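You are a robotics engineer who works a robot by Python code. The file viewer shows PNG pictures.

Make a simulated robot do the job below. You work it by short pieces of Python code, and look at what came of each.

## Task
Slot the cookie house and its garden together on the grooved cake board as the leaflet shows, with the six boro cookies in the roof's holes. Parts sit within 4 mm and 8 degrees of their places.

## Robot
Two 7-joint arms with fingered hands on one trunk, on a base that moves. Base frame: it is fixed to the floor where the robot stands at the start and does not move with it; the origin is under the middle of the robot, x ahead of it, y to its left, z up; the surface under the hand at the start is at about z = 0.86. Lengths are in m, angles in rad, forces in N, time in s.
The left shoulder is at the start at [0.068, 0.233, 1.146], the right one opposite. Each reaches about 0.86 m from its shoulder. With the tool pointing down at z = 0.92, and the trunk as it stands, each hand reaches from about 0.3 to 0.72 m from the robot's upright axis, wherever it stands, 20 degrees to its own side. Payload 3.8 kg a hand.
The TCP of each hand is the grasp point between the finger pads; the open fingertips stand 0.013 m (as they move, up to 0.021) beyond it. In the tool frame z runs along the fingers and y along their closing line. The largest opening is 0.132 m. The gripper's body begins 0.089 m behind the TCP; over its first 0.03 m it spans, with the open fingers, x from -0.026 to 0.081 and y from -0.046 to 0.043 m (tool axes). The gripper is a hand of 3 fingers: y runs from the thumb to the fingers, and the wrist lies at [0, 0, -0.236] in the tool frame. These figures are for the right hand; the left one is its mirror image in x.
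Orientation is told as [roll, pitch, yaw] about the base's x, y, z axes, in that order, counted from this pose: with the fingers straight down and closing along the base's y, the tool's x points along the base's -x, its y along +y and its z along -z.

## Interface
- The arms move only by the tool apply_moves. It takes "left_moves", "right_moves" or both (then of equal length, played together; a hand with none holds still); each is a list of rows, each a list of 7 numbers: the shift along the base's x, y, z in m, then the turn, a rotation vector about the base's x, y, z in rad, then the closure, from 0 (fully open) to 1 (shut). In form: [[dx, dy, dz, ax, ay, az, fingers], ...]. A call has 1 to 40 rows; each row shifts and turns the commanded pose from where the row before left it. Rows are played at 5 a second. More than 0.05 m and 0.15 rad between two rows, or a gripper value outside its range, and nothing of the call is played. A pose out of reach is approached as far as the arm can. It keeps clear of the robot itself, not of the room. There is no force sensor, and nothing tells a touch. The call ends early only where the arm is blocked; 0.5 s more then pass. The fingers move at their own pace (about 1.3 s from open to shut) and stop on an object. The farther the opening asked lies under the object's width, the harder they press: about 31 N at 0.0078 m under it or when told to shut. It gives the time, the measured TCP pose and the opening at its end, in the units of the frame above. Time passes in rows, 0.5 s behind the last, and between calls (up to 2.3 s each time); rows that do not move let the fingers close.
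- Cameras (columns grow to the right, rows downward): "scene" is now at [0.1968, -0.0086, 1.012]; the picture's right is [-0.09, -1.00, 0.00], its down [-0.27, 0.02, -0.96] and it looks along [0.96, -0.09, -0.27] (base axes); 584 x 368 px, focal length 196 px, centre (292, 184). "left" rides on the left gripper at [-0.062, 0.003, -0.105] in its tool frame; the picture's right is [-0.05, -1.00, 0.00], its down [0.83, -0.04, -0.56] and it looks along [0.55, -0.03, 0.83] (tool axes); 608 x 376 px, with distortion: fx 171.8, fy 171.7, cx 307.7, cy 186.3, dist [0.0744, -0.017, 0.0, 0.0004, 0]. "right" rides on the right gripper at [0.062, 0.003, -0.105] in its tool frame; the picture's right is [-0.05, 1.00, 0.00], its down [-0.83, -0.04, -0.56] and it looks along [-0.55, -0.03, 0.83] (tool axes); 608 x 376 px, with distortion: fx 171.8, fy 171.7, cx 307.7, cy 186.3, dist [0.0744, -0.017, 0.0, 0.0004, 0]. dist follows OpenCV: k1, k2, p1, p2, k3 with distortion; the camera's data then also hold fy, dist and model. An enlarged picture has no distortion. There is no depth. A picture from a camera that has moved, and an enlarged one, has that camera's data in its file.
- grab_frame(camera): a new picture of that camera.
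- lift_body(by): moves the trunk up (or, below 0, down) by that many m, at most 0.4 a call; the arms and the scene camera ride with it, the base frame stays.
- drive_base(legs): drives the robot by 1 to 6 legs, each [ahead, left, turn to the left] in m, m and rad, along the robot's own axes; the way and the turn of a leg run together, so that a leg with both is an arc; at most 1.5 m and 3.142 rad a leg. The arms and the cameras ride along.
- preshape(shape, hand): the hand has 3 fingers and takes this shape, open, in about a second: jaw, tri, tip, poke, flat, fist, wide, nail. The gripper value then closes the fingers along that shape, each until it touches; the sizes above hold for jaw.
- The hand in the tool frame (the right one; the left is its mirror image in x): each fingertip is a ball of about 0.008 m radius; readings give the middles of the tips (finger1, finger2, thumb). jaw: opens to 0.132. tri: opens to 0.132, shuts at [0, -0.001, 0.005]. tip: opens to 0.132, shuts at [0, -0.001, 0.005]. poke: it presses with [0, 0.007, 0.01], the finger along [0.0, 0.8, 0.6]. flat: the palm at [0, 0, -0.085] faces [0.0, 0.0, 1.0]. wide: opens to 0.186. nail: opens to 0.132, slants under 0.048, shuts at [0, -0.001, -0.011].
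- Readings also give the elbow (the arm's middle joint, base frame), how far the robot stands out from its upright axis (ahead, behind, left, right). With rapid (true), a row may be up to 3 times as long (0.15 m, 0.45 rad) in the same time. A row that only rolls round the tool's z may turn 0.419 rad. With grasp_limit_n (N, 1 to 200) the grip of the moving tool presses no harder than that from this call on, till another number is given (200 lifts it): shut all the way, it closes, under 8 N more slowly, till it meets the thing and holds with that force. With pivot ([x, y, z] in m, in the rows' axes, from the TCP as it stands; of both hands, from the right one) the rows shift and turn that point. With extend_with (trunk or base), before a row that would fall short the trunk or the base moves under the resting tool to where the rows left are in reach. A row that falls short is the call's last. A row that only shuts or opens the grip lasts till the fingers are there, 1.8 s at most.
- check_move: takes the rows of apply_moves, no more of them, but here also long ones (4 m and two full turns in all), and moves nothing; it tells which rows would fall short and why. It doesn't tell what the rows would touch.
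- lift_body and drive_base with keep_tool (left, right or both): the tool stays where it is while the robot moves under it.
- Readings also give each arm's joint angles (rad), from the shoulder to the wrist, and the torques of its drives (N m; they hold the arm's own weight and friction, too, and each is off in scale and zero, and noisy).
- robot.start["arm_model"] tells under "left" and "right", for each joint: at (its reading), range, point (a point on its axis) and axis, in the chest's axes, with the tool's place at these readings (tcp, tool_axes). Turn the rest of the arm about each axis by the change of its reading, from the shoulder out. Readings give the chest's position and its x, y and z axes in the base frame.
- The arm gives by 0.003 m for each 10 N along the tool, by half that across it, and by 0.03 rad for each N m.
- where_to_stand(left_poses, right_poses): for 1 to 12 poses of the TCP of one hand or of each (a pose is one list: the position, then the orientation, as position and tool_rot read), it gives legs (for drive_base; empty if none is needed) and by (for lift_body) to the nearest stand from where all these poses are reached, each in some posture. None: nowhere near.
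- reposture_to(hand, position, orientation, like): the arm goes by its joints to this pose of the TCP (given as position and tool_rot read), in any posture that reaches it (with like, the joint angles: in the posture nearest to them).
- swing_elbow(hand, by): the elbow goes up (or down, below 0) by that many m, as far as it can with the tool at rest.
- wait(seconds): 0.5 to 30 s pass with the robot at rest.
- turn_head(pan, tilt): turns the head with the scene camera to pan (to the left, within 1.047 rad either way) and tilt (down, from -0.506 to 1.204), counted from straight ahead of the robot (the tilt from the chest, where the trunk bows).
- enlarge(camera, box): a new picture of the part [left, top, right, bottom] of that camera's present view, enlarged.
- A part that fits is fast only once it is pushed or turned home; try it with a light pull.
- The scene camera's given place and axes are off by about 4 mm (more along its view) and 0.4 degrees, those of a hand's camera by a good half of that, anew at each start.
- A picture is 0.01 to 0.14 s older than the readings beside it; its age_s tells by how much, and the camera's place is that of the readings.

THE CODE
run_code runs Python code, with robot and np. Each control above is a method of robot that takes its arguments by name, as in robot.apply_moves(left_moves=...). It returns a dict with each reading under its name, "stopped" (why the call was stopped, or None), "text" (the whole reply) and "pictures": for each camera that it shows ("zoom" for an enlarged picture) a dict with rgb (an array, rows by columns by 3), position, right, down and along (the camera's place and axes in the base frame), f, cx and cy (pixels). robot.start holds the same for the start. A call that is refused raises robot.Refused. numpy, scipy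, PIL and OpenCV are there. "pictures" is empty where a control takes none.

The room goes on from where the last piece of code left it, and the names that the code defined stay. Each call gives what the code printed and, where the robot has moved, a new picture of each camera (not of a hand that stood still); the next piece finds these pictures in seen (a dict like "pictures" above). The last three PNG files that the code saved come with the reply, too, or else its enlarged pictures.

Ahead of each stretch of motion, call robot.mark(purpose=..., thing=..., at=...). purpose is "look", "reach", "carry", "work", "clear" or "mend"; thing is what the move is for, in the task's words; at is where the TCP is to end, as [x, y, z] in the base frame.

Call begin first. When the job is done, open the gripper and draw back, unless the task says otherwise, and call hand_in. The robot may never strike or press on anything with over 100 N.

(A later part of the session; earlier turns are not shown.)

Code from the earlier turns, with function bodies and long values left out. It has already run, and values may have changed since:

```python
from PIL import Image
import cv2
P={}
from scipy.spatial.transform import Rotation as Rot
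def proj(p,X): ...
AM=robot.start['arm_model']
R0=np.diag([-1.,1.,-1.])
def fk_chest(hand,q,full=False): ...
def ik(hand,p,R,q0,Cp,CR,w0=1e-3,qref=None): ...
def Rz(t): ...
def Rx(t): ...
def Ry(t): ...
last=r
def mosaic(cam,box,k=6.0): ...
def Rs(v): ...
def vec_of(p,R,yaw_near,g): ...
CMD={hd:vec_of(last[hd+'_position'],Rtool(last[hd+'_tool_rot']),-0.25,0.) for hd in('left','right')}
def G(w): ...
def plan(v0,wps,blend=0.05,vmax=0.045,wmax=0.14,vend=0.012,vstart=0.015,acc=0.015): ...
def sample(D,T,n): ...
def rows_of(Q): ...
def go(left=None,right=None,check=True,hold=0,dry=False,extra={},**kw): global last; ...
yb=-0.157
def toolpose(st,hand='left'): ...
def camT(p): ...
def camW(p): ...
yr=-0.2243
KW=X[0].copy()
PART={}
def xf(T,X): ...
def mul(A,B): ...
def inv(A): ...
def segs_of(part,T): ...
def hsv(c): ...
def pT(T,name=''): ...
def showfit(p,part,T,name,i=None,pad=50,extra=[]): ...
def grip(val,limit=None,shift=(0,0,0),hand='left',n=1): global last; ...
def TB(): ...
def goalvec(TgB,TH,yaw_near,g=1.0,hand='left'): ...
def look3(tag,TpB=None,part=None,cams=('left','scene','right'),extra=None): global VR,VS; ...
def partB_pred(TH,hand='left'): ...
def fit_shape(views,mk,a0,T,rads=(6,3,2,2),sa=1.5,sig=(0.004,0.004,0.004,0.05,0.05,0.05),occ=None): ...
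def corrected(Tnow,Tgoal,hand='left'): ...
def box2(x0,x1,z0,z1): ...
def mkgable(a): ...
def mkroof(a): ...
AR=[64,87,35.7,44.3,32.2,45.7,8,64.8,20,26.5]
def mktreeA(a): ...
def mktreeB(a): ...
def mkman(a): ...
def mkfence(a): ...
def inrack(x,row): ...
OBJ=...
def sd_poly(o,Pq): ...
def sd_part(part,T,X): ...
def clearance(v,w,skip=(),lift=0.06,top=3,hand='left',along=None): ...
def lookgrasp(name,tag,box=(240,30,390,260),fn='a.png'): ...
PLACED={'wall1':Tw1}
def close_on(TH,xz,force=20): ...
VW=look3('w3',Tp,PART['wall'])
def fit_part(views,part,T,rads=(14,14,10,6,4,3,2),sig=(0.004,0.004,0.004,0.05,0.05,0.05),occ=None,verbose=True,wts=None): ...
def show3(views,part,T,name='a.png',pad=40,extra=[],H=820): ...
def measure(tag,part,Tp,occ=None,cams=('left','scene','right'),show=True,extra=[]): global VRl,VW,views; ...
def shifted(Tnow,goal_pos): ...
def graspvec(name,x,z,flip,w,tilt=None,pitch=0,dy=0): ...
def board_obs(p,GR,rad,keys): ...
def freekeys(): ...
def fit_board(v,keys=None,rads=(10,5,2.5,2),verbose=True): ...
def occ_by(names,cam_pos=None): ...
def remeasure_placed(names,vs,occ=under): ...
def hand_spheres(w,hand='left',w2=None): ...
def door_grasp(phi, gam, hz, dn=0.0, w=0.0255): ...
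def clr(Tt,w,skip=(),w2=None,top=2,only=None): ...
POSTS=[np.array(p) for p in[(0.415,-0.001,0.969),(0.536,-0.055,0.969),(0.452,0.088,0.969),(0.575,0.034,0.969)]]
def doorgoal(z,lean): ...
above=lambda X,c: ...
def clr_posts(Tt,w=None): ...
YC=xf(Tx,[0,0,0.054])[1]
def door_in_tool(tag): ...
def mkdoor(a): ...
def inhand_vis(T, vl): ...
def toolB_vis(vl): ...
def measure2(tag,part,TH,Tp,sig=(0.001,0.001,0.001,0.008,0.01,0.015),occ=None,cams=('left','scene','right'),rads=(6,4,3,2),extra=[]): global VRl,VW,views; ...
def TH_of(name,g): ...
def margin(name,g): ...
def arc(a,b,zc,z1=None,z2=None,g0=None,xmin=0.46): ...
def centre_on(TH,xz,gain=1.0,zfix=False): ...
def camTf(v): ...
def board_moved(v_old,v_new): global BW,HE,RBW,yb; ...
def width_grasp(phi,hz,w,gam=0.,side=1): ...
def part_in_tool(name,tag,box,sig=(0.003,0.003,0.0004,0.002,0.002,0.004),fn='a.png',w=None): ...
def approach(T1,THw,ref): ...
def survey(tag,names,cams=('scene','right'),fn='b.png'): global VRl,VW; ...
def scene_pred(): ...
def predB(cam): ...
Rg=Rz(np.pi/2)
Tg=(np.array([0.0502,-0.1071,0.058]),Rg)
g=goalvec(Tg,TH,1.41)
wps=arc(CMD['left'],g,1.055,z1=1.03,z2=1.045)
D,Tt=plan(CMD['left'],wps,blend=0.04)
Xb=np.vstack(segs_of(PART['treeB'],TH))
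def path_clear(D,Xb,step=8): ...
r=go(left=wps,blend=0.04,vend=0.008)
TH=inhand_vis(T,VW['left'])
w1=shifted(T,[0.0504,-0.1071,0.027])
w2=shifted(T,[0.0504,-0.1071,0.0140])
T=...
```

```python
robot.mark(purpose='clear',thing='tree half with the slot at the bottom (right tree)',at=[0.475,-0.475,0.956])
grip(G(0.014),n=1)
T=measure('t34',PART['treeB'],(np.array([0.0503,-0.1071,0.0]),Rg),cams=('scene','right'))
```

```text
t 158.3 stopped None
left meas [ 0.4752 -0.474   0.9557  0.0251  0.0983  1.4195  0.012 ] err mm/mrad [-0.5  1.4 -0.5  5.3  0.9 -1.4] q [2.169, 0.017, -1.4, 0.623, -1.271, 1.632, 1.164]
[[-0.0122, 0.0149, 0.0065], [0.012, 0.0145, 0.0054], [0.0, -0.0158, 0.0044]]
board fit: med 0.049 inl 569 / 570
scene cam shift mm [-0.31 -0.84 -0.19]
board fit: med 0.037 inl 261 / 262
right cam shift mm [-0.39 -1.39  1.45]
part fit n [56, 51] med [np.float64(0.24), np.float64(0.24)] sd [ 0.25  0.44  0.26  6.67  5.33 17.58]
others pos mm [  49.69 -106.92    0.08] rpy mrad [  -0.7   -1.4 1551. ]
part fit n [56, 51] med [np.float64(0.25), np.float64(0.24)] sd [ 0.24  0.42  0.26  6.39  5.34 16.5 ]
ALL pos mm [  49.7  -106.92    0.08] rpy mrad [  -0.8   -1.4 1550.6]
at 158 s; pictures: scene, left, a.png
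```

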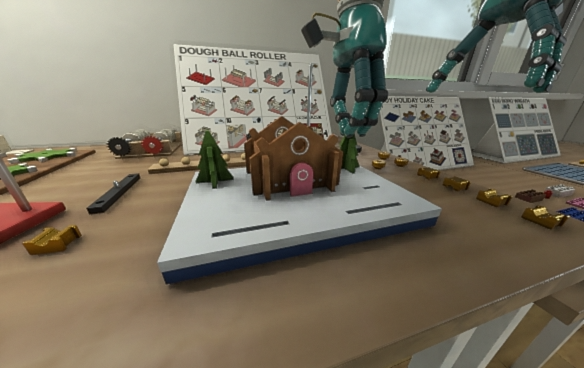

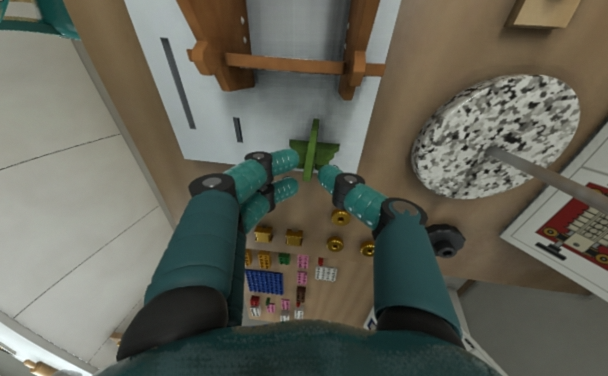

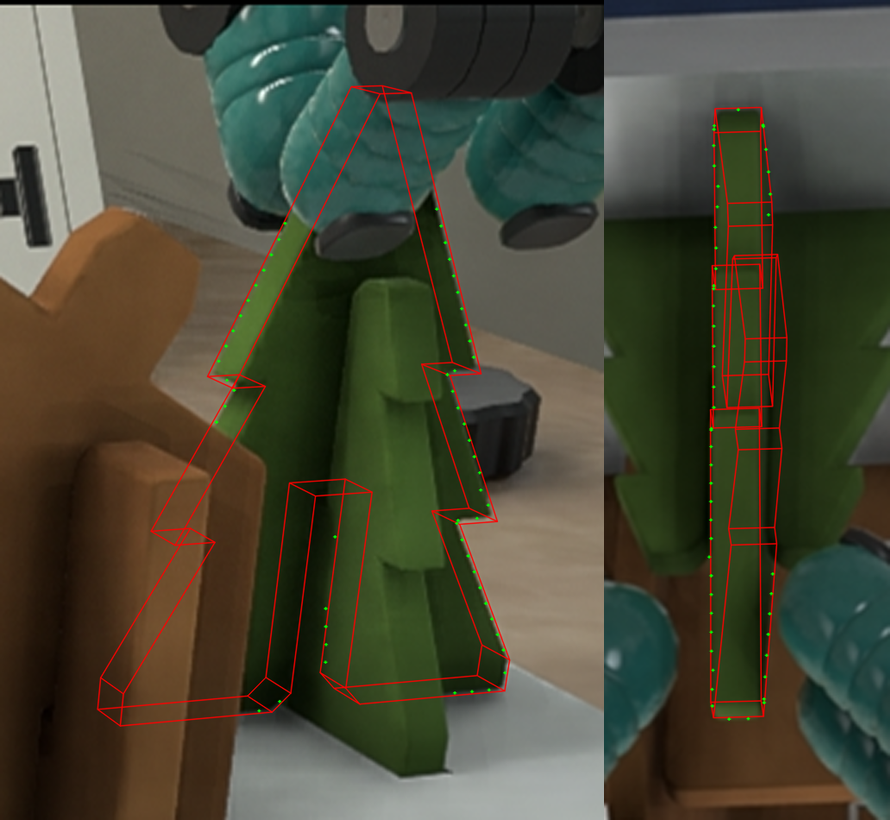

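```python
PLACED['treeB1']=T;OBJ['treeB1']=('treeB',mul(TB(),T))
np.set_printoptions(suppress=True,linewidth=160)
print((PART['gable']['o']*1000).round(2).tolist());print((PART['wall']['o']*1000).round(1).tolist());print(AR)
for n in PLACED: pT(PLACED[n],n)
pT(OBJ['roof1'][1],'roof1');pT(OBJ['roof2'][1],'roof2');print(KW,yr)
print(AM['left']['range'])
print([k for k in P.keys()])
```

```text
[[37.21, 0.0], [39.32, 2.12], [39.32, 26.56], [46.73, 26.56], [46.73, 2.12], [48.84, 0.0], [59.96, 0.0], [59.96, 48.05], [46.88, 56.53], [51.54, 63.71], [50.83, 67.04], [44.99, 70.83], [41.66, 70.12], [37.0, 62.94], [0.0, 86.93], [-37.0, 62.94], [-41.66, 70.12], [-44.99, 70.83], [-50.83, 67.04], [-51.54, 63.71], [-46.88, 56.53], [-59.96, 48.05], [-59.96, 0.0], [-48.84, 0.0], [-46.73, 2.12], [-46.73, 26.56], [-39.32, 26.56], [-39.32, 2.12], [-37.21, 0.0]]
[[56.9, 0.0], [58.0, 1.1], [58.0, 61.9], [45.8, 61.9], [43.6, 59.7], [43.6, 35.8], [36.4, 35.8], [36.4, 59.7], [34.2, 61.9], [-34.2, 61.9], [-36.4, 59.7], [-36.4, 35.8], [-43.6, 35.8], [-43.6, 59.7], [-45.8, 61.9], [-58.0, 61.9], [-58.0, 1.1], [-56.9, 0.0]]
[64, 87, 35.7, 44.3, 32.2, 45.7, 8, 64.8, 20, 26.5]
wall1 pos mm [30.13 43.22 -9.97] rpy mrad [  -2.1    1.1 3140.3]
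wall2 pos mm [ 29.73 -42.64 -10.  ] rpy mrad [ 0.6 -0.3 -1.4]
gable1 pos mm [69.66  0.23  0.04] rpy mrad [  -0.6    1.7 1566.1]
gable2 pos mm [-9.51  0.12  0.  ] rpy mrad [    3.8    -0.3 -1571.1]
door pos mm [-22.89   0.09  -9.83] rpy mrad [   11.8    -4.5 -1550.5]
treeA1 pos mm [  50.23 -107.09   -9.8 ] rpy mrad [ 3.3 -1.6  3.4]
treeA2 pos mm [ 50.58 106.97  -9.82] rpy mrad [ 0.4 -2.4 10.1]
treeB2 pos mm [ 50.11 107.05   0.19] rpy mrad [   1.9    1.  1565.7]
treeB1 pos mm [  49.7  -106.92    0.08] rpy mrad [  -0.8   -1.4 1550.6]
roof1 pos mm [505.69 416.21 867.  ] rpy mrad [   0.     0.  -224.3]
roof2 pos mm [582.81 438.62 867.  ] rpy mrad [   0.     0.  -224.3]
[0.3724 0.1883 0.878 ] -0.2243
[[-1.15192, 2.96706], [-0.40143, 2.56563], [-2.56563, 2.56563], [0.03491, 2.51327], [-2.86234, 2.86234], [-2.00713, 2.00713], [-3.00197, 3.00197]]
['s1_rack', 'l0_rack', 'r0_board', 'r0_boro', 's1_a', 's1_b', 's1_c', 's1_leaf', 's1_full', 'r0_rack', 'l0_board', 'l0_room', 'l0_body', 's2', 'l2', 'r2', 'l3_leaf', 'l3', 'r3', 'l3_board', 'l3_f', 'l4', 'l5', 'w1left', 'w1scene', 'w1right', 'w2left', 'w2scene', 'w2right', 'qscene', 'qright', 'hand1', 'hand2', 'g2', 'w3left', 'w3scene', 'w3right', 'w4left', 'w4scene', 'w4right', 'g3', 'g4left', 'g4scene', 'g4right', 'g5left', 'g5scene', 'g5right', 'g6left', 'g6scene', 'g6right', 'g7', 'g7_roof', 'g8left', 'g8scene', 'g8right', 'g9left', 'g9scene', 'g9right', 'd1', 'd2', 'd3', 'd4', 'd5left', 'd5scene', 'd5right', 'd6left', 'd6scene', 'd6right', 'd7left', 'd7scene', 'd8left', 'd8scene', 'd9', 't1', 'd10', 't2', 't3left', 't3scene', 't3right', 't4left', 't4scene', 't4right', 't5left', 't5scene', 't5right', 't6left', 't6scene', 't6right', 't7left', 't7right', 't8left', 't8scene', 't8right', 't9left', 't9scene', 't9right', 't10left', 't10scene',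 't10right', 't11left', 't11scene', 't11right', 't12', 't13', 't14', 't15left', 't15scene', 't16left', 't16scene', 't17left', 't17scene', 't18left', 't18scene', 't19left', 't19scene', 't20', 't21scene', 't21right', 't22', 't23left', 't23scene', 't23right', 't24left', 't24scene', 't24right', 't25left', 't25scene', 't25right', 't26left', 't26scene', 't26right', 't27scene', 't27right', 'gB1', 'gB1b', 'hB1', 't31left', 't31scene', 't31right', 't32left', 't32scene', 't32right', 't33left', 't33scene', 't33right', 't34scene', 't34right']
at 158 s; pictures: none, as the robot has not moved
```

```python
p=P['g7_roof'];v=camW(p);print(p['rgb'].shape)
vs=[camW(P['g7_roof'])]
a1,T1=fit_shape(vs,mkroof,AR,OBJ['roof1'][1],rads=(10,6,3,2),sa=1.0,sig=(0.002,0.002,0.0005,0.01,0.003,0.005))
pT(T1,'roof1');showfit(v,mkroof(a1),T1,'a.png',0)
Image.fromarray(P['l3_leaf']['rgb']).save('b.png');print(P['l3_leaf']['rgb'].shape)
```

```text
(1318, 953, 3)
shape n [214] med 0.11 
 a [64.   86.82 35.7  44.3  32.2  45.7   8.   64.8  20.   26.5 ] 
 sd [0.9  1.05 1.   1.   1.   1.   1.   1.   1.   1.  ]
roof1 pos mm [505.86 416.99 866.96] rpy mrad [   0.7    0.5 -226.2]
(1039, 1060, 3)
at 158 s; pictures: a.png, b.png
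```

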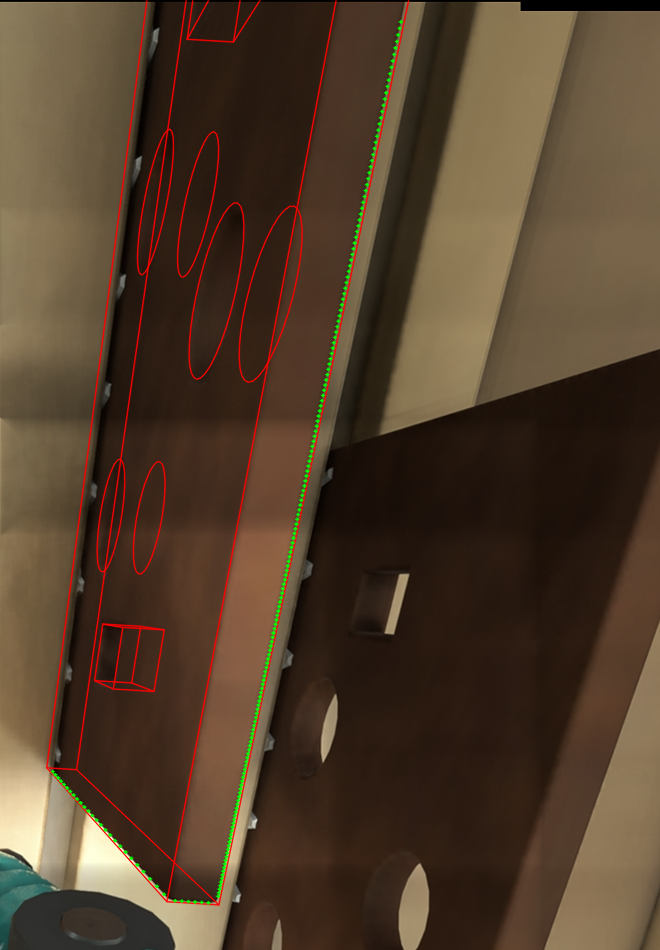

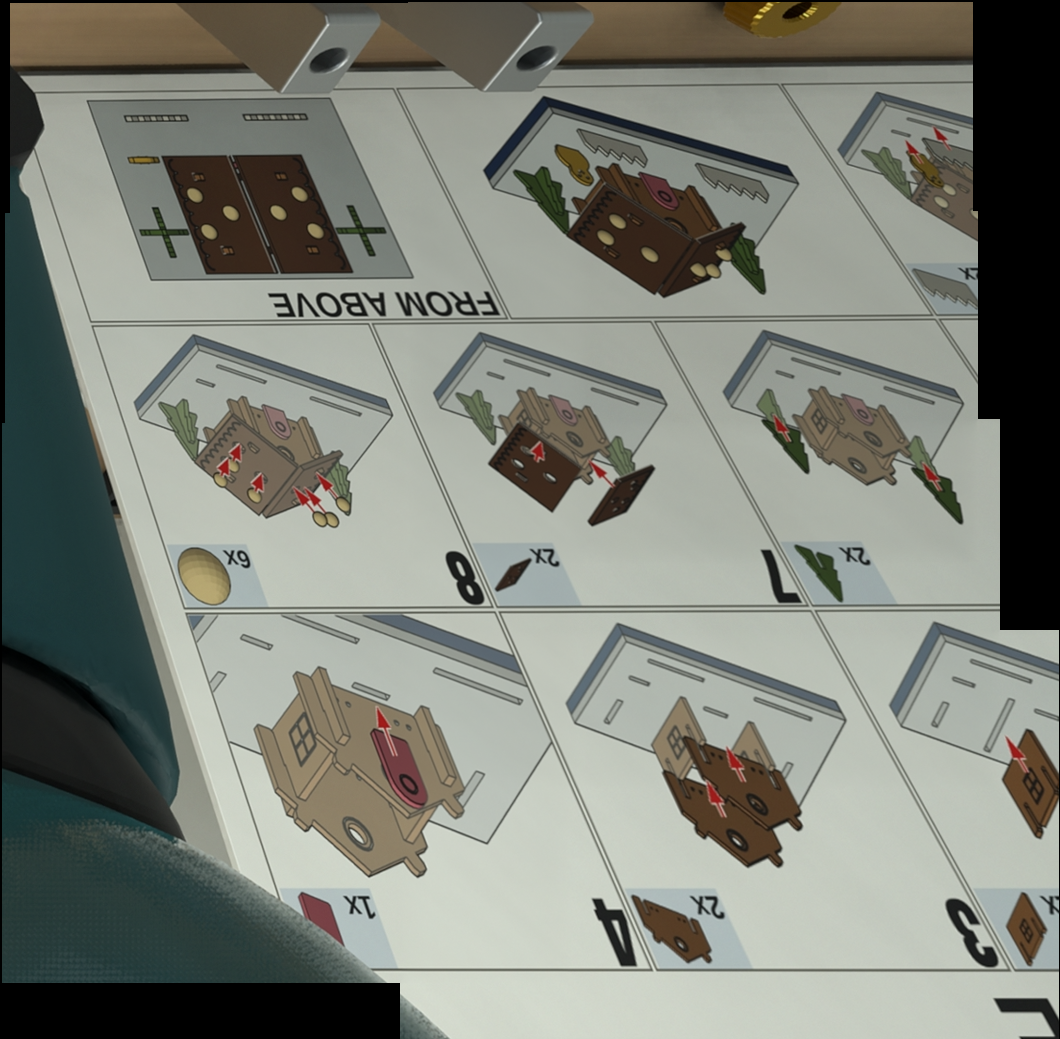

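```python
al=np.arctan2(86.93-48.05,59.96);print(np.degrees(al))
def roofgoal(side,h=0.0,zh=0.03895):  # side +1 left, -1 right
    u=np.array([0,-side*np.cos(al),np.sin(al)]);n=np.array([0,side*np.sin(al),np.cos(al)])
    base=np.array([0.0301,0.0002+side*0.04194,0.059735])
    return (base+(0.003+h)*n-zh*u,Rx(side*(np.pi/2-al)))
def TH_pinch(x,z,flip,phi=0,tilt=0.057):
    # part pose in the tool for a thickness pinch at (x,z) mm, tool z turned by phi toward the part's +x
    R=Ry(-phi)@Rz(np.pi*flip)@Rx(tilt)@R0;p=np.array([x/1000,0,z/1000])-R@[0,YC,0.0045]
    return inv((p,R))
def rpy_of(R): return Rot.from_matrix(R@R0.T).as_euler('xyz')
def pose6(T): return [*map(float,T[0]),*map(float,rpy_of(T[1]))]
print(pose6(toolpose(last)),last['left_tool_rot'])
Cp=np.array(last['chest position']);CR=np.array(last['chest axes']).T
def iks(T,hand='left',Cp=None,CR=None,n=14,seed=0):
    Cp=np.array(last['chest position']) if Cp is None else Cp;CR=np.array(last['chest axes']).T if CR is None else CR
    rg=np.array(AM[hand]['range']);rs=np.random.RandomState(seed);out=[]
    for i in range(n):
        q0=np.array(last[hand+'_joint angles']) if i==0 else rs.uniform(rg[:,0],rg[:,1])
        q,e=ik(hand,T[0],T[1],q0,Cp,CR,qref=rg.mean(1),w0=3e-3)
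        out.append((round(e,4),q.round(2).tolist()))
    out.sort();u=[]
    for e,q in out:
        if not any(np.abs(np.array(q)-b).max()<0.3 for a,b in u): u.append((e,q))
    return u[:3]
_,_,pts,_=fk_chest('left',last['left_joint angles'],True);print((pts@CR.T+Cp).round(3))
for nm,side,THx in [('roof2',-1,TH_pinch(14,74,0)),('roof2',-1,TH_pinch(20,74,1)),('roof2',1,TH_pinch(14,74,0)),('roof2',1,TH_pinch(20,74,1)),('roof1',1,TH_pinch(-55,64,0,1.4)),('roof1',-1,TH_pinch(-55,64,0,1.4))]:
    Ta=mul(OBJ[nm][1],inv(THx));Tb=mul(mul(TB(),roofgoal(side)),inv(THx))
    print(nm,side,'rack',np.round(pose6(Ta),3),'house',np.round(pose6(Tb),3),'toolz',Ta[1][:,2].round(2),Tb[1][:,2].round(2),'toolx',Ta[1][:,0].round(2))
    print('  rack',iks(Ta,n=6));print('  house',iks(Tb,n=6))
    print('  ',robot.where_to_stand(left_poses=[pose6(Ta)])['text'][:300]);print('  ',robot.where_to_stand(left_poses=[pose6(Tb)])['text'][:300])
```

```text
32.960677661266445
[0.4752, -0.474, 0.9557, 0.10099999999999998, -0.010000000000000009, 1.4190000000000003] [0.101, -0.01, 1.419]
[[ 0.127 -0.023  1.12 ]
 [ 0.168  0.028  1.142]
 [ 0.241 -0.033  1.155]
 [ 0.394 -0.2    1.18 ]
 [ 0.446 -0.285  1.188]
 [ 0.498 -0.48   1.19 ]
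 [ 0.492 -0.479  1.135]]
roof2 -1 rack [ 0.596  0.436  0.946  0.057  0.    -0.224] house [ 0.483 -0.378  0.968 -0.939  0.    -0.16 ] toolz [ 0.01  0.06 -1.  ] [-0.13 -0.8  -0.59] toolx [-0.97  0.22  0.  ]
  rack [(np.float64(0.0004), [0.85, 1.77, -0.64, 0.92, -1.37, 1.53, -2.05]), (np.float64(0.0008), [-0.74, 2.23, 0.14, 0.78, -0.51, 1.25, -2.29]), (np.float64(0.027), [1.52, 1.37, 0.23, 0.06, 0.23, -1.74, 0.61])]
  house [(np.float64(0.0002), [1.52, 0.88, -1.03, 1.89, -1.5, 0.77, -0.26]), (np.float64(0.138), [1.91, 0.09, 0.54, 0.06, 0.65, -1.78, 1.78]), (np.float64(0.4576), [-1.12, -0.37, -1.4, 2.48, 2.83, 0.48, 2.97])]
   legs: [[0.075, 0.075, 0.0]]
by: 0.0
   legs: []
by: 0.0
roof2 -1 rack [0.602 0.434 0.946 0.057 0.    2.917] house [ 0.489 -0.379  0.968  1.053 -0.     2.982] toolz [-0.01 -0.06 -1.  ] [-0.14 -0.86 -0.5 ] toolx [ 0.97 -0.22  0.  ]
  rack [(np.float64(0.0003), [1.86, 1.12, 2.04, 0.66, 1.32, 1.61, 0.25]), (np.float64(0.0004), [1.14, 1.67, -0.85, 0.66, -1.36, 1.65, 0.94]), (np.float64(0.0045), [-1.12, 2.43, -0.27, 0.46, -2.77, -1.45, -2.58])]
  house [(np.float64(0.0002), [2.19, 0.94, -2.01, 1.88, -2.65, -0.22, -1.96]), (np.float64(0.0003), [2.16, 0.95, -1.97, 1.88, 0.36, 0.21, 1.3]), (np.float64(0.1624), [0.69, -0.37, -0.52, 2.22, 2.83, 1.7, 2.6])]
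   legs: [[0.0, 0.15, 0.0]]
by: 0.0
   legs: []
by: 0.0
roof2 1 rack [ 0.596  0.436  0.946  0.057  0.    -0.224] house [ 0.487 -0.357  0.968  1.053  0.    -0.16 ] toolz [ 0.01  0.06 -1.  ] [ 0.14  0.86 -0.5 ] toolx [-0.97  0.22  0.  ]
  rack [(np.float64(0.0004), [0.85, 1.77, -0.64, 0.92, -1.37, 1.53, -2.05]), (np.float64(0.0008), [-0.74, 2.23, 0.14, 0.78, -0.51, 1.25, -2.29]), (np.float64(0.027), [1.52, 1.37, 0.23, 0.06, 0.23, -1.74, 0.61])]
  house [(np.float64(0.0334), [2.4, -0.33, -2.54, 0.54, -0.71, 1.98, -0.65]), (np.float64(0.0334), [2.4, -0.33, -2.54, 0.54, 2.43, -1.98, 2.49]), (np.float64(0.1584), [1.97, -0.37, 2.54, 0.06, 2.83, -1.98, 2.04])]
   legs: [[0.075, 0.075, 0.0]]
by: 0.0
   legs: [[0.075, -0.15, 0.0]]
by: 0.0
roof2 1 rack [0.602 0.434 0.946 0.057 0.    2.917] house [ 0.493 -0.358  0.968 -0.939 -0.     2.982] toolz [-0.01 -0.06 -1.  ] [ 0.13  0.8  -0.59] toolx [ 0.97 -0.22  0.  ]
  rack [(np.float64(0.0003), [1.86, 1.12, 2.04, 0.66, 1.32, 1.61, 0.25]), (np.float64(0.0004), [1.14, 1.67, -0.85, 0.66, -1.36, 1.65, 0.94]), (np.float64(0.0045), [-1.12, 2.43, -0.27, 0.46, -2.77, -1.45, -2.58])]
  house [(np.float64(0.0223), [2.37, -0.31, -2.54, 0.46, -0.68, 1.98, 2.47]), (np.float64(0.0597), [2.23, -0.37, 2.54, 0.18, 0.45, 1.98, 2.22]), (np.float64(0.0938), [2.27, 0.1, -1.7, 1.16, -1.31, 1.98, -2.97])]
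   legs: [[0.0, 0.15, 0.0]]
by: 0.0
   legs: [[0.075, -0.15, 0.0]]
by: 0.0
roof1 1 rack [ 0.448  0.429  0.932  0.057 -1.4   -0.224] house [ 0.416 -0.334  0.961  1.518 -0.566 -1.528] toolz [ 0.97 -0.16 -0.17] [ 1.    0.01 -0.04] toolx [-0.17  0.04 -0.99]
  rack [(np.float64(0.0002), [-0.42, 0.54, 1.15, 1.69, -1.01, 0.89, -2.77]), (np.float64(0.0131), [1.74, 2.54, -2.54, 1.68, -2.16, -0.93, -1.03]), (np.float64(0.0131), [1.74, 2.54, -2.54, 1.68, 0.99, 0.93, 2.11])]
  house [(np.float64(0.0002), [0.48, -0.26, -1.07, 1.91, -1.52, -1.52, 1.5]), (np.float64(0.0002), [2.54, -0.22, -2.04, 1.91, 1.23, -1.98, -2.77]), (np.float64(0.0002), [2.73, -0.32, -2.1, 1.9, -1.77, 1.78, 0.43])]
   legs: []
by: 0.0
   legs: []
by: 0.0
roof1 -1 rack [ 0.448  0.429  0.932  0.057 -1.4   -0.224] house [ 0.409 -0.378  0.961 -1.404 -0.566  1.208] toolz [ 0.97 -0.16 -0.17] [ 0.95 -0.27 -0.14] toolx [-0.17  0.04 -0.99]
  rack [(np.float64(0.0002), [-0.42, 0.54, 1.15, 1.69, -1.01, 0.89, -2.77]), (np.float64(0.0131), [1.74, 2.54, -2.54, 1.68, -2.16, -0.93, -1.03]), (np.float64(0.0131), [1.74, 2.54, -2.54, 1.68, 0.99, 0.93, 2.11])]
  house [(np.float64(0.0002), [0.22, -0.37, -1.02, 2.02, 1.79, 1.11, 0.12]), (np.float64(0.0002), [1.08, 0.01, -1.29, 2.05, -0.85, -1.98, -2.6]), (np.float64(0.0003), [2.43, -0.08, -1.96, 2.04, -2.29, 1.98, 2.18])]
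   legs: []
by: 0.0
   legs: [[0.0, 0.075, 0.0]]
by: 0.0
at 158 s; pictures: scene
```

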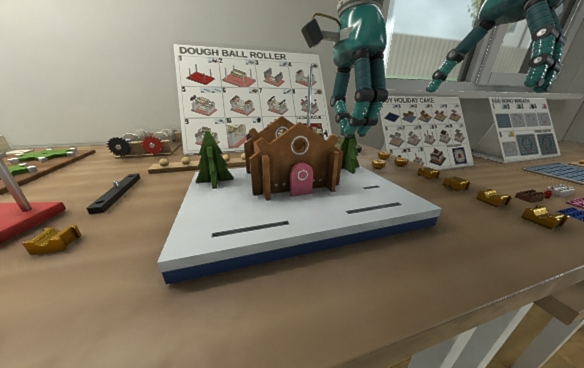

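```python
def drypath(wps,hand='left',n=39,blend=0.04,v0=None):
    D,Tt=plan(CMD[hand] if v0 is None else v0,wps,blend=blend,vstart=0.045,vend=0.045);Q=sample(D,Tt,n)
    r=robot.check_move(**{hand+'_moves':rows_of(Q)});return r
def vecT(T,yaw,g): return vec_of(T[0],T[1],yaw,g)
for nm,x,flip in [('roof2',6,0),('roof1',-12,0),('roof1',-8,1)]:
    THx=TH_pinch(x,78.5,flip)
    a=vecT(mul(OBJ[nm][1],inv(THx)),yr+np.pi*flip,G(0.016));b=vecT(mul(mul(TB(),roofgoal(-1)),inv(THx)),yb+np.pi*flip,1)
    w=arc(CMD['left'],a,1.03,z1=1.0,z2=0.99)+arc(a,b,1.08,z1=1.03,z2=1.02)
    r=drypath(w);print(nm,flip,a.round(3),b.round(3),clearance(a,0.014,skip=(nm,)),clr((b[:3],Rs(b)),0.004,top=3));print('   ',r['text'][:700])
print(r.keys())
```

```text
roof2 0 [ 0.589  0.437  0.95   0.056 -0.013 -0.224  0.879] [ 0.476 -0.373  0.971 -0.927  0.15  -0.16   1.   ] [(8.7, 'roof1'), (188.2, 'man'), (227.9, 'fence2')] [(9.8, 'gable1', 8), (14.3, 'wall1', 10), (22.0, 'gable2', 35)]
    every row is in reach
left fingertips at the last pose, as now bent (base frame): [[0.488, -0.369, 0.954], [0.465, -0.364, 0.955], [0.474, -0.383, 0.98]]
roof1 0 [ 0.494  0.419  0.95   0.056 -0.013 -0.224  0.879] [ 0.458 -0.37   0.971 -0.927  0.15  -0.16   1.   ] [(2.3, 'roof2'), (153.9, 'man'), (191.9, 'fence1')] [(4.0, 'gable2', 31), (14.3, 'wall1', 10), (27.8, 'gable1', 9)]
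    every row is in reach
left fingertips at the last pose, as now bent (base frame): [[0.471, -0.365, 0.954], [0.448, -0.361, 0.955], [0.457, -0.38, 0.98]]
roof1 1 [ 0.498  0.418  0.95  -0.056  0.013  2.917  0.879] [ 0.462 -0.371  0.971 -1.039  0.168  2.982  1.   ] [(10.1, 'roof2'), (158.2, 'man'), (199.3, 'fence1')] [(8.4, 'wall1', 59), (13.2, 'gable2', 0), (26.9, 'gable1', 23)]
    every row is in reach
left fingertips at the last pose, as now bent (base frame): [[0.449, -0.379, 0.98], [0.472, -0.382, 0.981], [0.463, -0.364, 0.954]]
dict_keys(['stopped', 'text', 'every row is in reach', 'left fingertips at the last pose, as now bent (base frame)', 'pictures'])
at 158 s; pictures: scene
```

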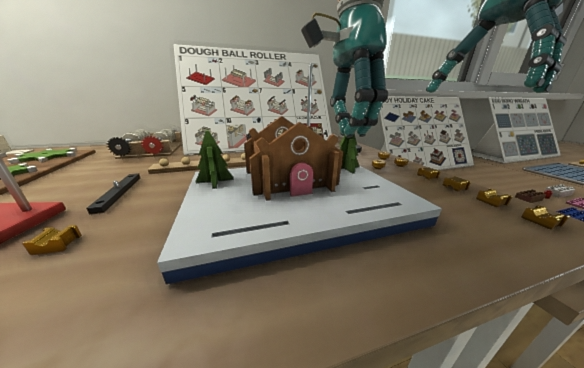

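```python
THx=TH_pinch(6,78.5,0)
g=vecT(mul(OBJ['roof2'][1],inv(THx)),yr,G(0.020))
wps=arc(CMD['left'],g,1.03,z1=1.0,z2=1.0,g0=G(0.020))
D,Tt=plan(CMD['left'],wps,blend=0.04);print(min(clr_posts((d[:3],Rs(d))) for d in D[::10]),min(clr((d[:3],Rs(d)),0.02,top=1,skip=('roof2','treeB1','treeA1'))[0] for d in D[::10] if clr((d[:3],Rs(d)),0.02,top=1,skip=('roof2','treeB1','treeA1'))))
robot.mark(purpose='reach',thing='roof plate (right side)',at=g[:3].tolist())
r=go(left=wps,blend=0.035,vend=0.008)
if r: T1=lookgrasp('roof2','gR2',box=(230,10,400,330))
```

```text
63.8 (8.4, 'roof1', 50)
25 rows; t 163.7 stopped None
left meas [ 0.5893  0.4396  0.9479  0.0534 -0.0133 -0.226   0.018 ] err mm/mrad [ 0.6  2.3 -2.1 -2.2 -0.6 -1.7] q [1.33, 1.847, -1.293, 0.967, -1.21, 1.433, -2.082]
part fit n [292] med [np.float64(0.08)] sd [0.1  0.21 0.47 2.4  2.54 0.3 ]
pred pos mm [ 6.19 -6.85 80.64] rpy mrad [3086.6   -1.1 3140. ]
seen pos mm [ 6.33 -6.35 81.88] rpy mrad [3086.2   -0.6 3140.9]
at 164 s; pictures: scene, left, a.png
```

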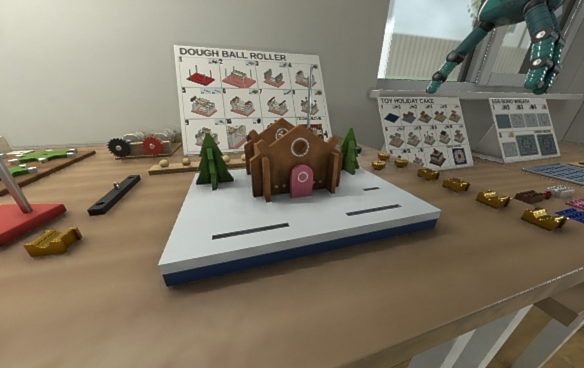

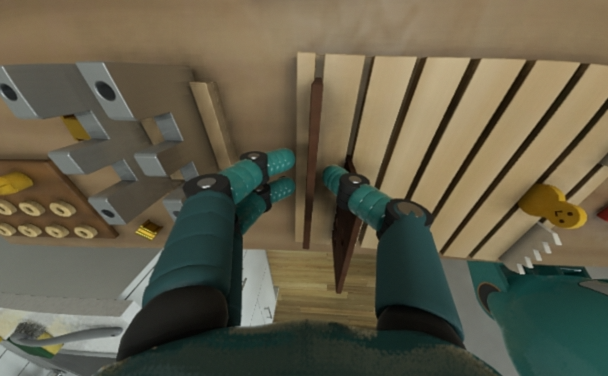

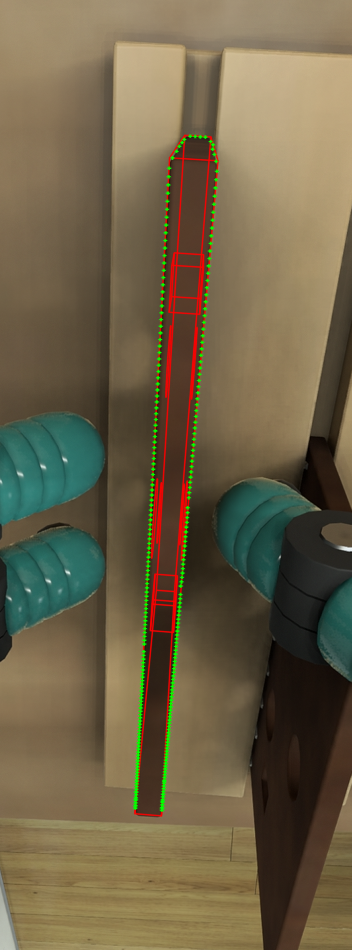

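```python
v=centre_on(T1,(6,78.5),gain=0.95,zfix=True);v[6]=G(0.013);print(v-CMD['left'])
go(left=[v],vstart=0.004,vend=0.004)
T1=lookgrasp('roof2','gR2b',box=(270,50,360,270));print(xf(T1,[[0.006,0,0.0785]])*1000)
dy=xf(T1,[[0.006,0,0.0785]])[0]
if abs(dy[1]-YC)<0.001 and abs(dy[2]-0.0045)<0.002:
    grip(1.0,22)
    robot.mark(purpose='carry',thing='roof plate (right side)',at=[0.476,-0.373,0.971])
    v=CMD['left'].copy();v[2]+=0.022
    go(left=[v],vstart=0.006,vend=0.01,acc=0.006)
    P['hR2']=mosaic('left',[270,50,360,270]);vv=camT(P['hR2'])
    TH=fit_part([vv],PART['roof'],T1,sig=(0.002,0.002,0.001,0.03,0.03,0.03),rads=(10,6,3,2));pT(TH,'in hand');showfit(vv,PART['roof'],TH,'a.png',0,pad=120)
```

```text
[-0.0006 -0.0016  0.0008  0.      0.      0.      0.053 ]
1 rows; t 164.3 stopped None
left meas [ 0.588   0.4378  0.9493  0.0549 -0.0157 -0.2259  0.014 ] err mm/mrad [-0.   2.1 -1.6 -0.7 -3.  -1.6] q [1.33, 1.852, -1.292, 0.977, -1.211, 1.433, -2.075]
part fit n [398] med [np.float64(0.1)] sd [0.11 0.03 0.19 0.39 1.94 0.31]
pred pos mm [ 5.49 -5.05 82.13] rpy mrad [3084.6   -3.1 3140.1]
seen pos mm [ 6.   -6.49 82.14] rpy mrad [ 3072.7    -3.  -3140.8]
[[-0.2348 -1.0922  3.8469]]
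t 165.5 stopped None
left meas [ 0.5882  0.4376  0.949   0.0529 -0.0152 -0.2259  0.0024] err mm/mrad [ 0.2  1.9 -1.9 -2.6 -2.6 -1.6] q [1.33, 1.852, -1.292, 0.977, -1.21, 1.433, -2.075]
[[-0.0122, 0.0087, 0.0047], [0.0124, 0.0089, 0.0048], [0.0, -0.0077, 0.0036]]
3 rows; t 166.6 stopped None
left meas [ 0.5884  0.4388  0.9731  0.0549 -0.0157 -0.2259  0.0024] err mm/mrad [ 0.4  3.1  0.2 -0.7 -3.  -1.6] q [1.368, 1.857, -1.255, 0.955, -1.25, 1.499, -2.079]
part fit n [244] med [np.float64(0.1)] sd [0.14 0.03 0.18 0.47 2.55 0.38]
in hand pos mm [ 6.34 -5.3  81.46] rpy mrad [ 3067.6    -3.6 -3137.2]
at 167 s; pictures: scene, left, a.png
```

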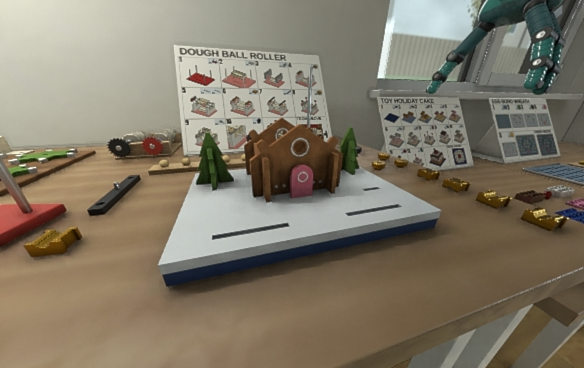

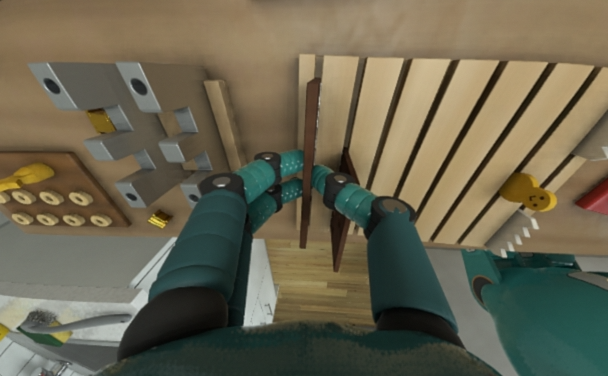

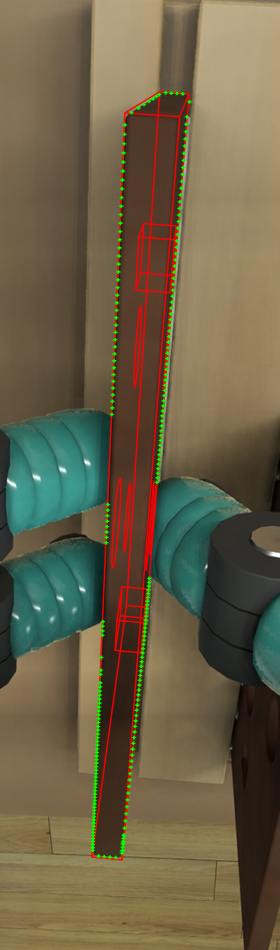

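```python
OBJ.pop('roof2')
def surf(part,T,step=0.004):
    X=[]
    for sg in segs_of(part,T):
        for a,b in zip(sg[:-1],sg[1:]):
            n=max(1,int(np.linalg.norm(b-a)/step));X+=[a+(b-a)*t for t in np.linspace(0,1,n+1)]
    return np.array(X)
Tg=roofgoal(-1,0.023)
g=goalvec(Tg,TH,yb);g[:3]+=[0.001,-0.0015,0]
a=CMD['left'].copy();w1=a.copy();w1[2]=1.06
w4=g.copy();w4[2]+=0.06
w2=w1+(w4-w1)*0.25;w2[2]=1.085;w3=w1+(w4-w1)*0.75;w3[2]=1.075;w3[3:6]=w1[3:6]+(w4-w1)[3:6]*0.85
wps=[w1,w2,w3,w4,g];print(np.array(wps).round(3))
D,Tt=plan(CMD['left'],wps,blend=0.04)
Xb=surf(PART['roof'],TH)
print(path_clear(D,Xb));print(min(clr_posts((d[:3],Rs(d))) for d in D[::10]),clr((g[:3],Rs(g)),0.003,top=3))
r=go(left=wps,blend=0.035,vend=0.008,vmax=0.04,acc=0.012)
```

```text
[[ 0.588  0.436  1.06   0.056 -0.013 -0.224  1.   ]
 [ 0.56   0.23   1.085 -0.186  0.026 -0.207  1.   ]
 [ 0.503 -0.182  1.075 -0.766  0.119 -0.164  1.   ]
 [ 0.475 -0.388  1.05  -0.91   0.143 -0.154  1.   ]
 [ 0.475 -0.388  0.99  -0.91   0.143 -0.154  1.   ]]
[(9.6, 'treeB1'), (14.4, 'gable1'), (14.4, 'gable2'), (17.8, 'treeA1'), (24.9, 'roof1'), (29.8, 'wall2')]
73.1 [(9.0, 'gable1', 6), (23.5, 'gable2', 29), (36.1, 'wall2', 45)]
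27 rows; t 172.4 stopped None
left meas [ 0.475  -0.3867  0.9881 -0.9062  0.1469 -0.1595  0.0018] err mm/mrad [ 0.1  1.6 -1.6  4.2  4.2 -5.7] q [1.754, 0.934, -1.274, 1.901, -1.384, 0.623, -0.218]
at 172 s; pictures: scene, left
```

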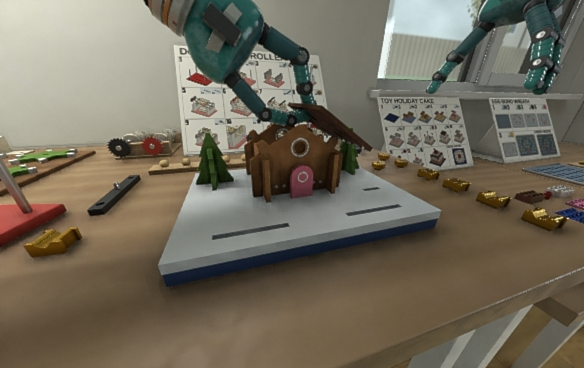

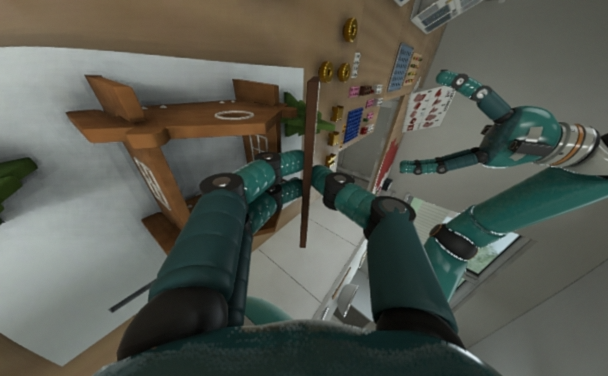

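```python
P['hR2b']=mosaic('left',[270,50,360,270]);vv=camT(P['hR2b'])
TH2=fit_part([vv],PART['roof'],TH,sig=(0.002,0.002,0.001,0.05,0.03,0.03),rads=(14,10,6,3,2));pT(TH,'before');pT(TH2,'in hand')
Tp=partB_pred(TH2);pT(Tp,'pred');pT(Tg,'goal')
VW=look3('r1',Tp,PART['roof'],cams=('scene','right'));views=list(VW.values());VRl=VW['right']
T=fit_part(views,PART['roof'],Tp,rads=(12,8,5,3,2));pT(T,'seen')
gs=segs_of(PART['gable'],PLACED['gable1'])+segs_of(PART['gable'],PLACED['gable2'])
showfit(views[0],PART['roof'],T,'a.png',0);showfit(views[1],PART['roof'],T,'b.png',1)
```

```text
part fit n [343] med [np.float64(0.14)] sd [0.12 0.03 0.21 0.43 2.98 0.35]
before pos mm [ 6.34 -5.3  81.46] rpy mrad [ 3067.6    -3.6 -3137.2]
in hand pos mm [ 5.62 -3.88 81.67] rpy mrad [ 3085.     -1.7 -3136. ]
pred pos mm [ 31.52 -87.39  57.27] rpy mrad [-974.5   -2.4   -4.7]
goal pos mm [ 30.1  -88.57  60.36] rpy mrad [-995.5    0.     0. ]
board fit: med 0.054 inl 567 / 567
scene cam shift mm [-0.27 -0.89 -0.15]
board fit: med 0.047 inl 258 / 258
right cam shift mm [-0.46 -1.27  0.93]
part fit n [103, 164] med [np.float64(0.18), np.float64(0.54)] sd [0.14 0.08 0.15 1.56 2.38 0.9 ]
seen pos mm [ 30.8  -87.14  56.47] rpy mrad [-971.9    1.1   -9.5]
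at 172 s; pictures: a.png, b.png
```

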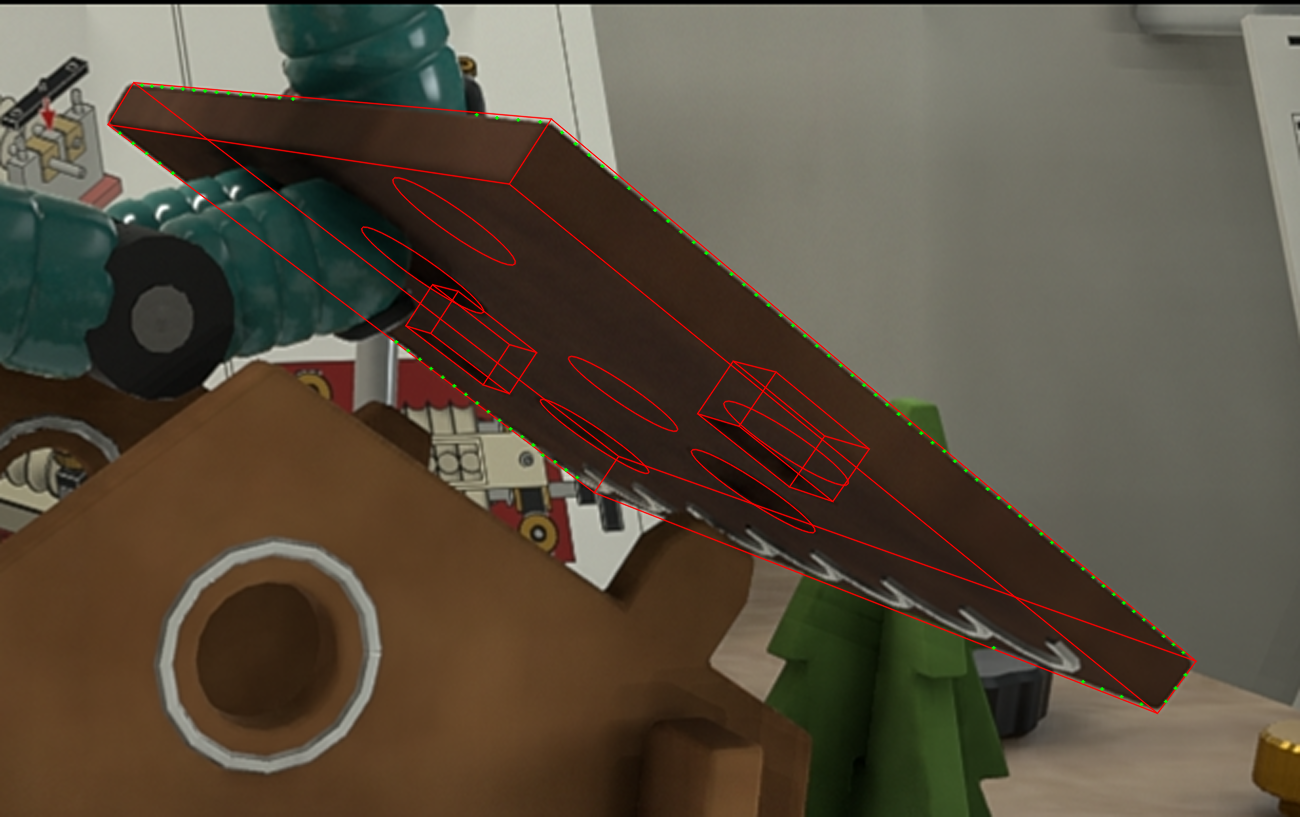

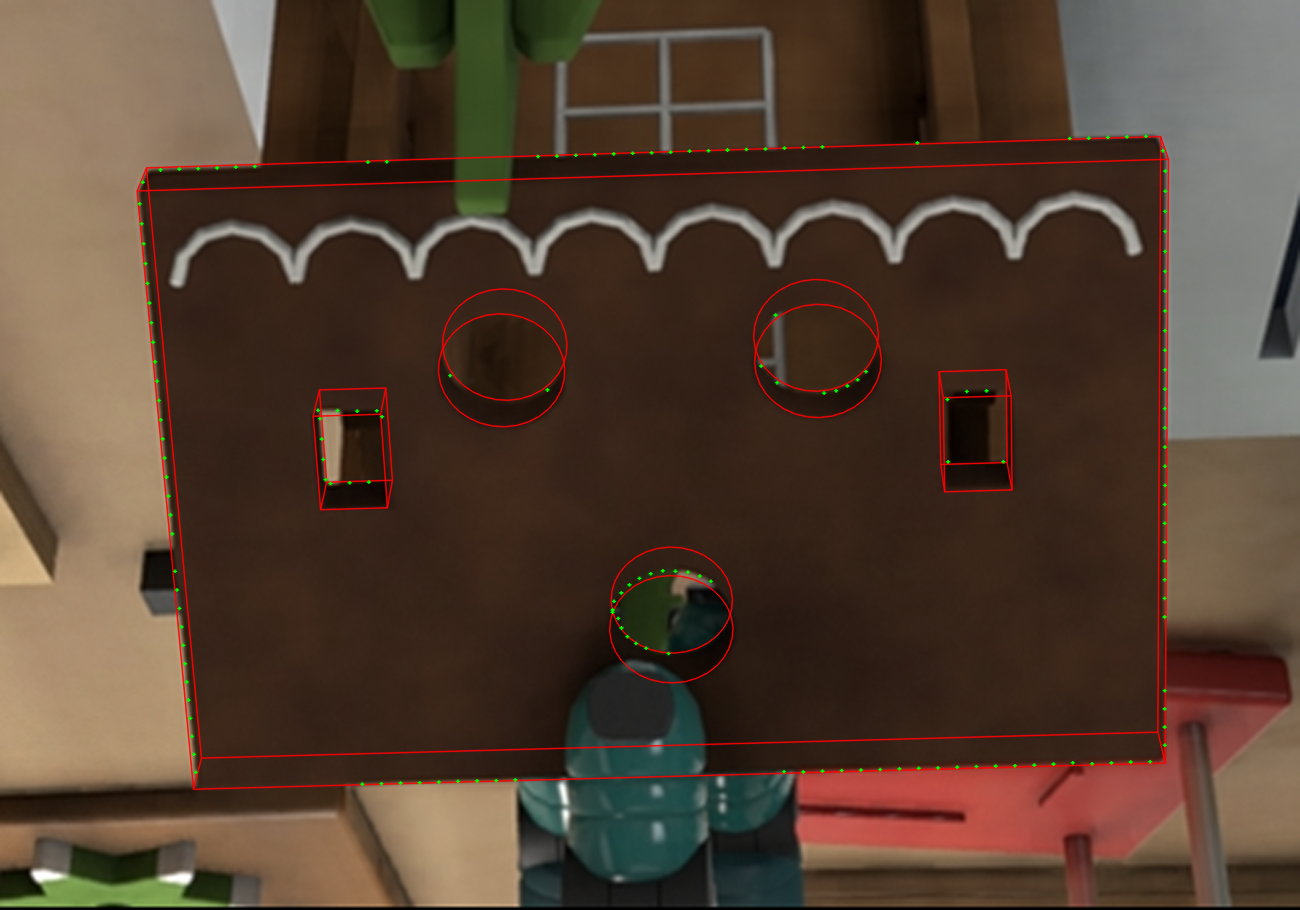

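```python
a1,T1=fit_shape(views,mkroof,AR,T,rads=(4,3,2,2),sa=1.0)
pT(T1,'roof');showfit(views[1],mkroof(a1),T1,'b.png',1)
def tabs_in_plate(T,side):
    out=[]
    for n in('gable2','gable1'):
        Tg_=PLACED[n];sg=np.sign((Tg_[1][:,0])[1])*side
        X=xf(Tg_,np.array([[sg*0.04194,0,0.059735],[sg*(0.04194+0.011*np.sin(al)),0,0.059735+0.011*np.cos(al)]]))
        Y=xf(inv(T),X)*1000;Y[:,1]*=side;out.append(Y)
        print(n,'tab foot',Y[0].round(2),'tab top',Y[1].round(2))
    return out
tabs_in_plate(T1,-1);
```

```text
shape n [108, 163] med 0.07 
 a [63.87 87.64 36.34 44.38 32.11 45.67  8.07 64.75 19.98 26.83] 
 sd [0.05 0.12 0.27 0.18 0.23 0.25 0.11 0.16 0.19 0.21]
roof pos mm [ 30.94 -87.4   56.38] rpy mrad [-974.3   -0.3   -6.2]
gable2 tab foot [-40.97 -22.68  39.42] tab top [-40.97 -11.68  39.65]
gable1 tab foot [ 38.21 -23.01  40.02] tab top [ 38.22 -12.02  40.27]
at 172 s; pictures: b.png
```

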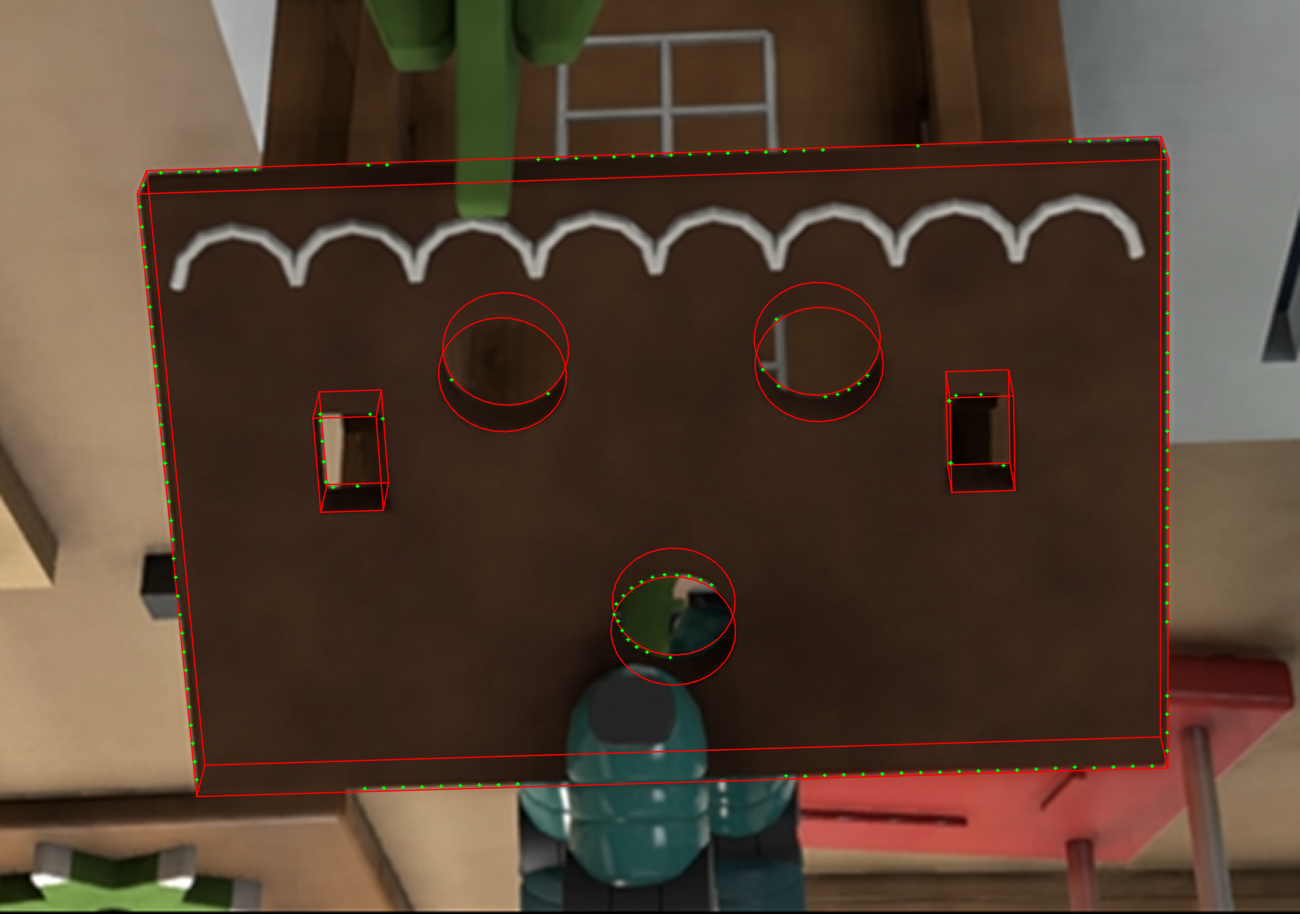

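```python
AR=[64,87.7,36.0,44.2,32.1,45.7,8.05,64.8,20,26.8];PART['roof']=mkroof(AR)
T=fit_part(views,PART['roof'],T1,rads=(3,2,2));pT(T,'seen')
def rectify(v,T,x0,x1,z0,z1,y,s=20,gain=2.5):
    xs=np.arange(x0,x1,1/s);zs=np.arange(z1,z0,-1/s);X,Z=np.meshgrid(xs,zs)
    uv=proj(v,xf(T,np.c_[X.ravel(),np.full(X.size,y),Z.ravel()]/1000)).astype(np.float32)
    im=cv2.remap(np.asarray(v['rgb']),uv[:,0].reshape(X.shape),uv[:,1].reshape(X.shape),cv2.INTER_CUBIC)
    im=np.clip(im.astype(float)*gain,0,255).astype(np.uint8)
    for x in range(int(np.ceil(x0)),int(x1)+1):
        i=int((x-x0)*s);cv2.line(im,(i,0),(i,14 if x%2==0 else 7),(255,255,0),1)
        if x%4==0: cv2.putText(im,str(x),(i-10,28),0,0.4,(255,255,0),1)
    for z in range(int(np.ceil(z0)),int(z1)+1):
        j=int((z1-z)*s);cv2.line(im,(0,j),(14 if z%2==0 else 7,j),(255,255,0),1)
        if z%4==0: cv2.putText(im,str(z),(16,j+4),0,0.4,(255,255,0),1)
    return im
ims=[rectify(views[1],T,x0,x0+16,28,50,-3,s=36,gain=3) for x0 in(-48,32)]
Image.fromarray(np.hstack(ims)).save('a.png')
ims=[rectify(views[0],T,x0,x0+16,28,50,3,s=36,gain=3) for x0 in(-48,32)]
Image.fromarray(np.hstack(ims)).save('b.png')
```

```text
part fit n [108, 163] med [np.float64(0.12), np.float64(0.18)] sd [0.15 0.08 0.08 1.19 1.75 0.94]
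seen pos mm [ 30.93 -87.39  56.37] rpy mrad [-974.4   -0.3   -6.4]
at 172 s; pictures: a.png, b.png
```

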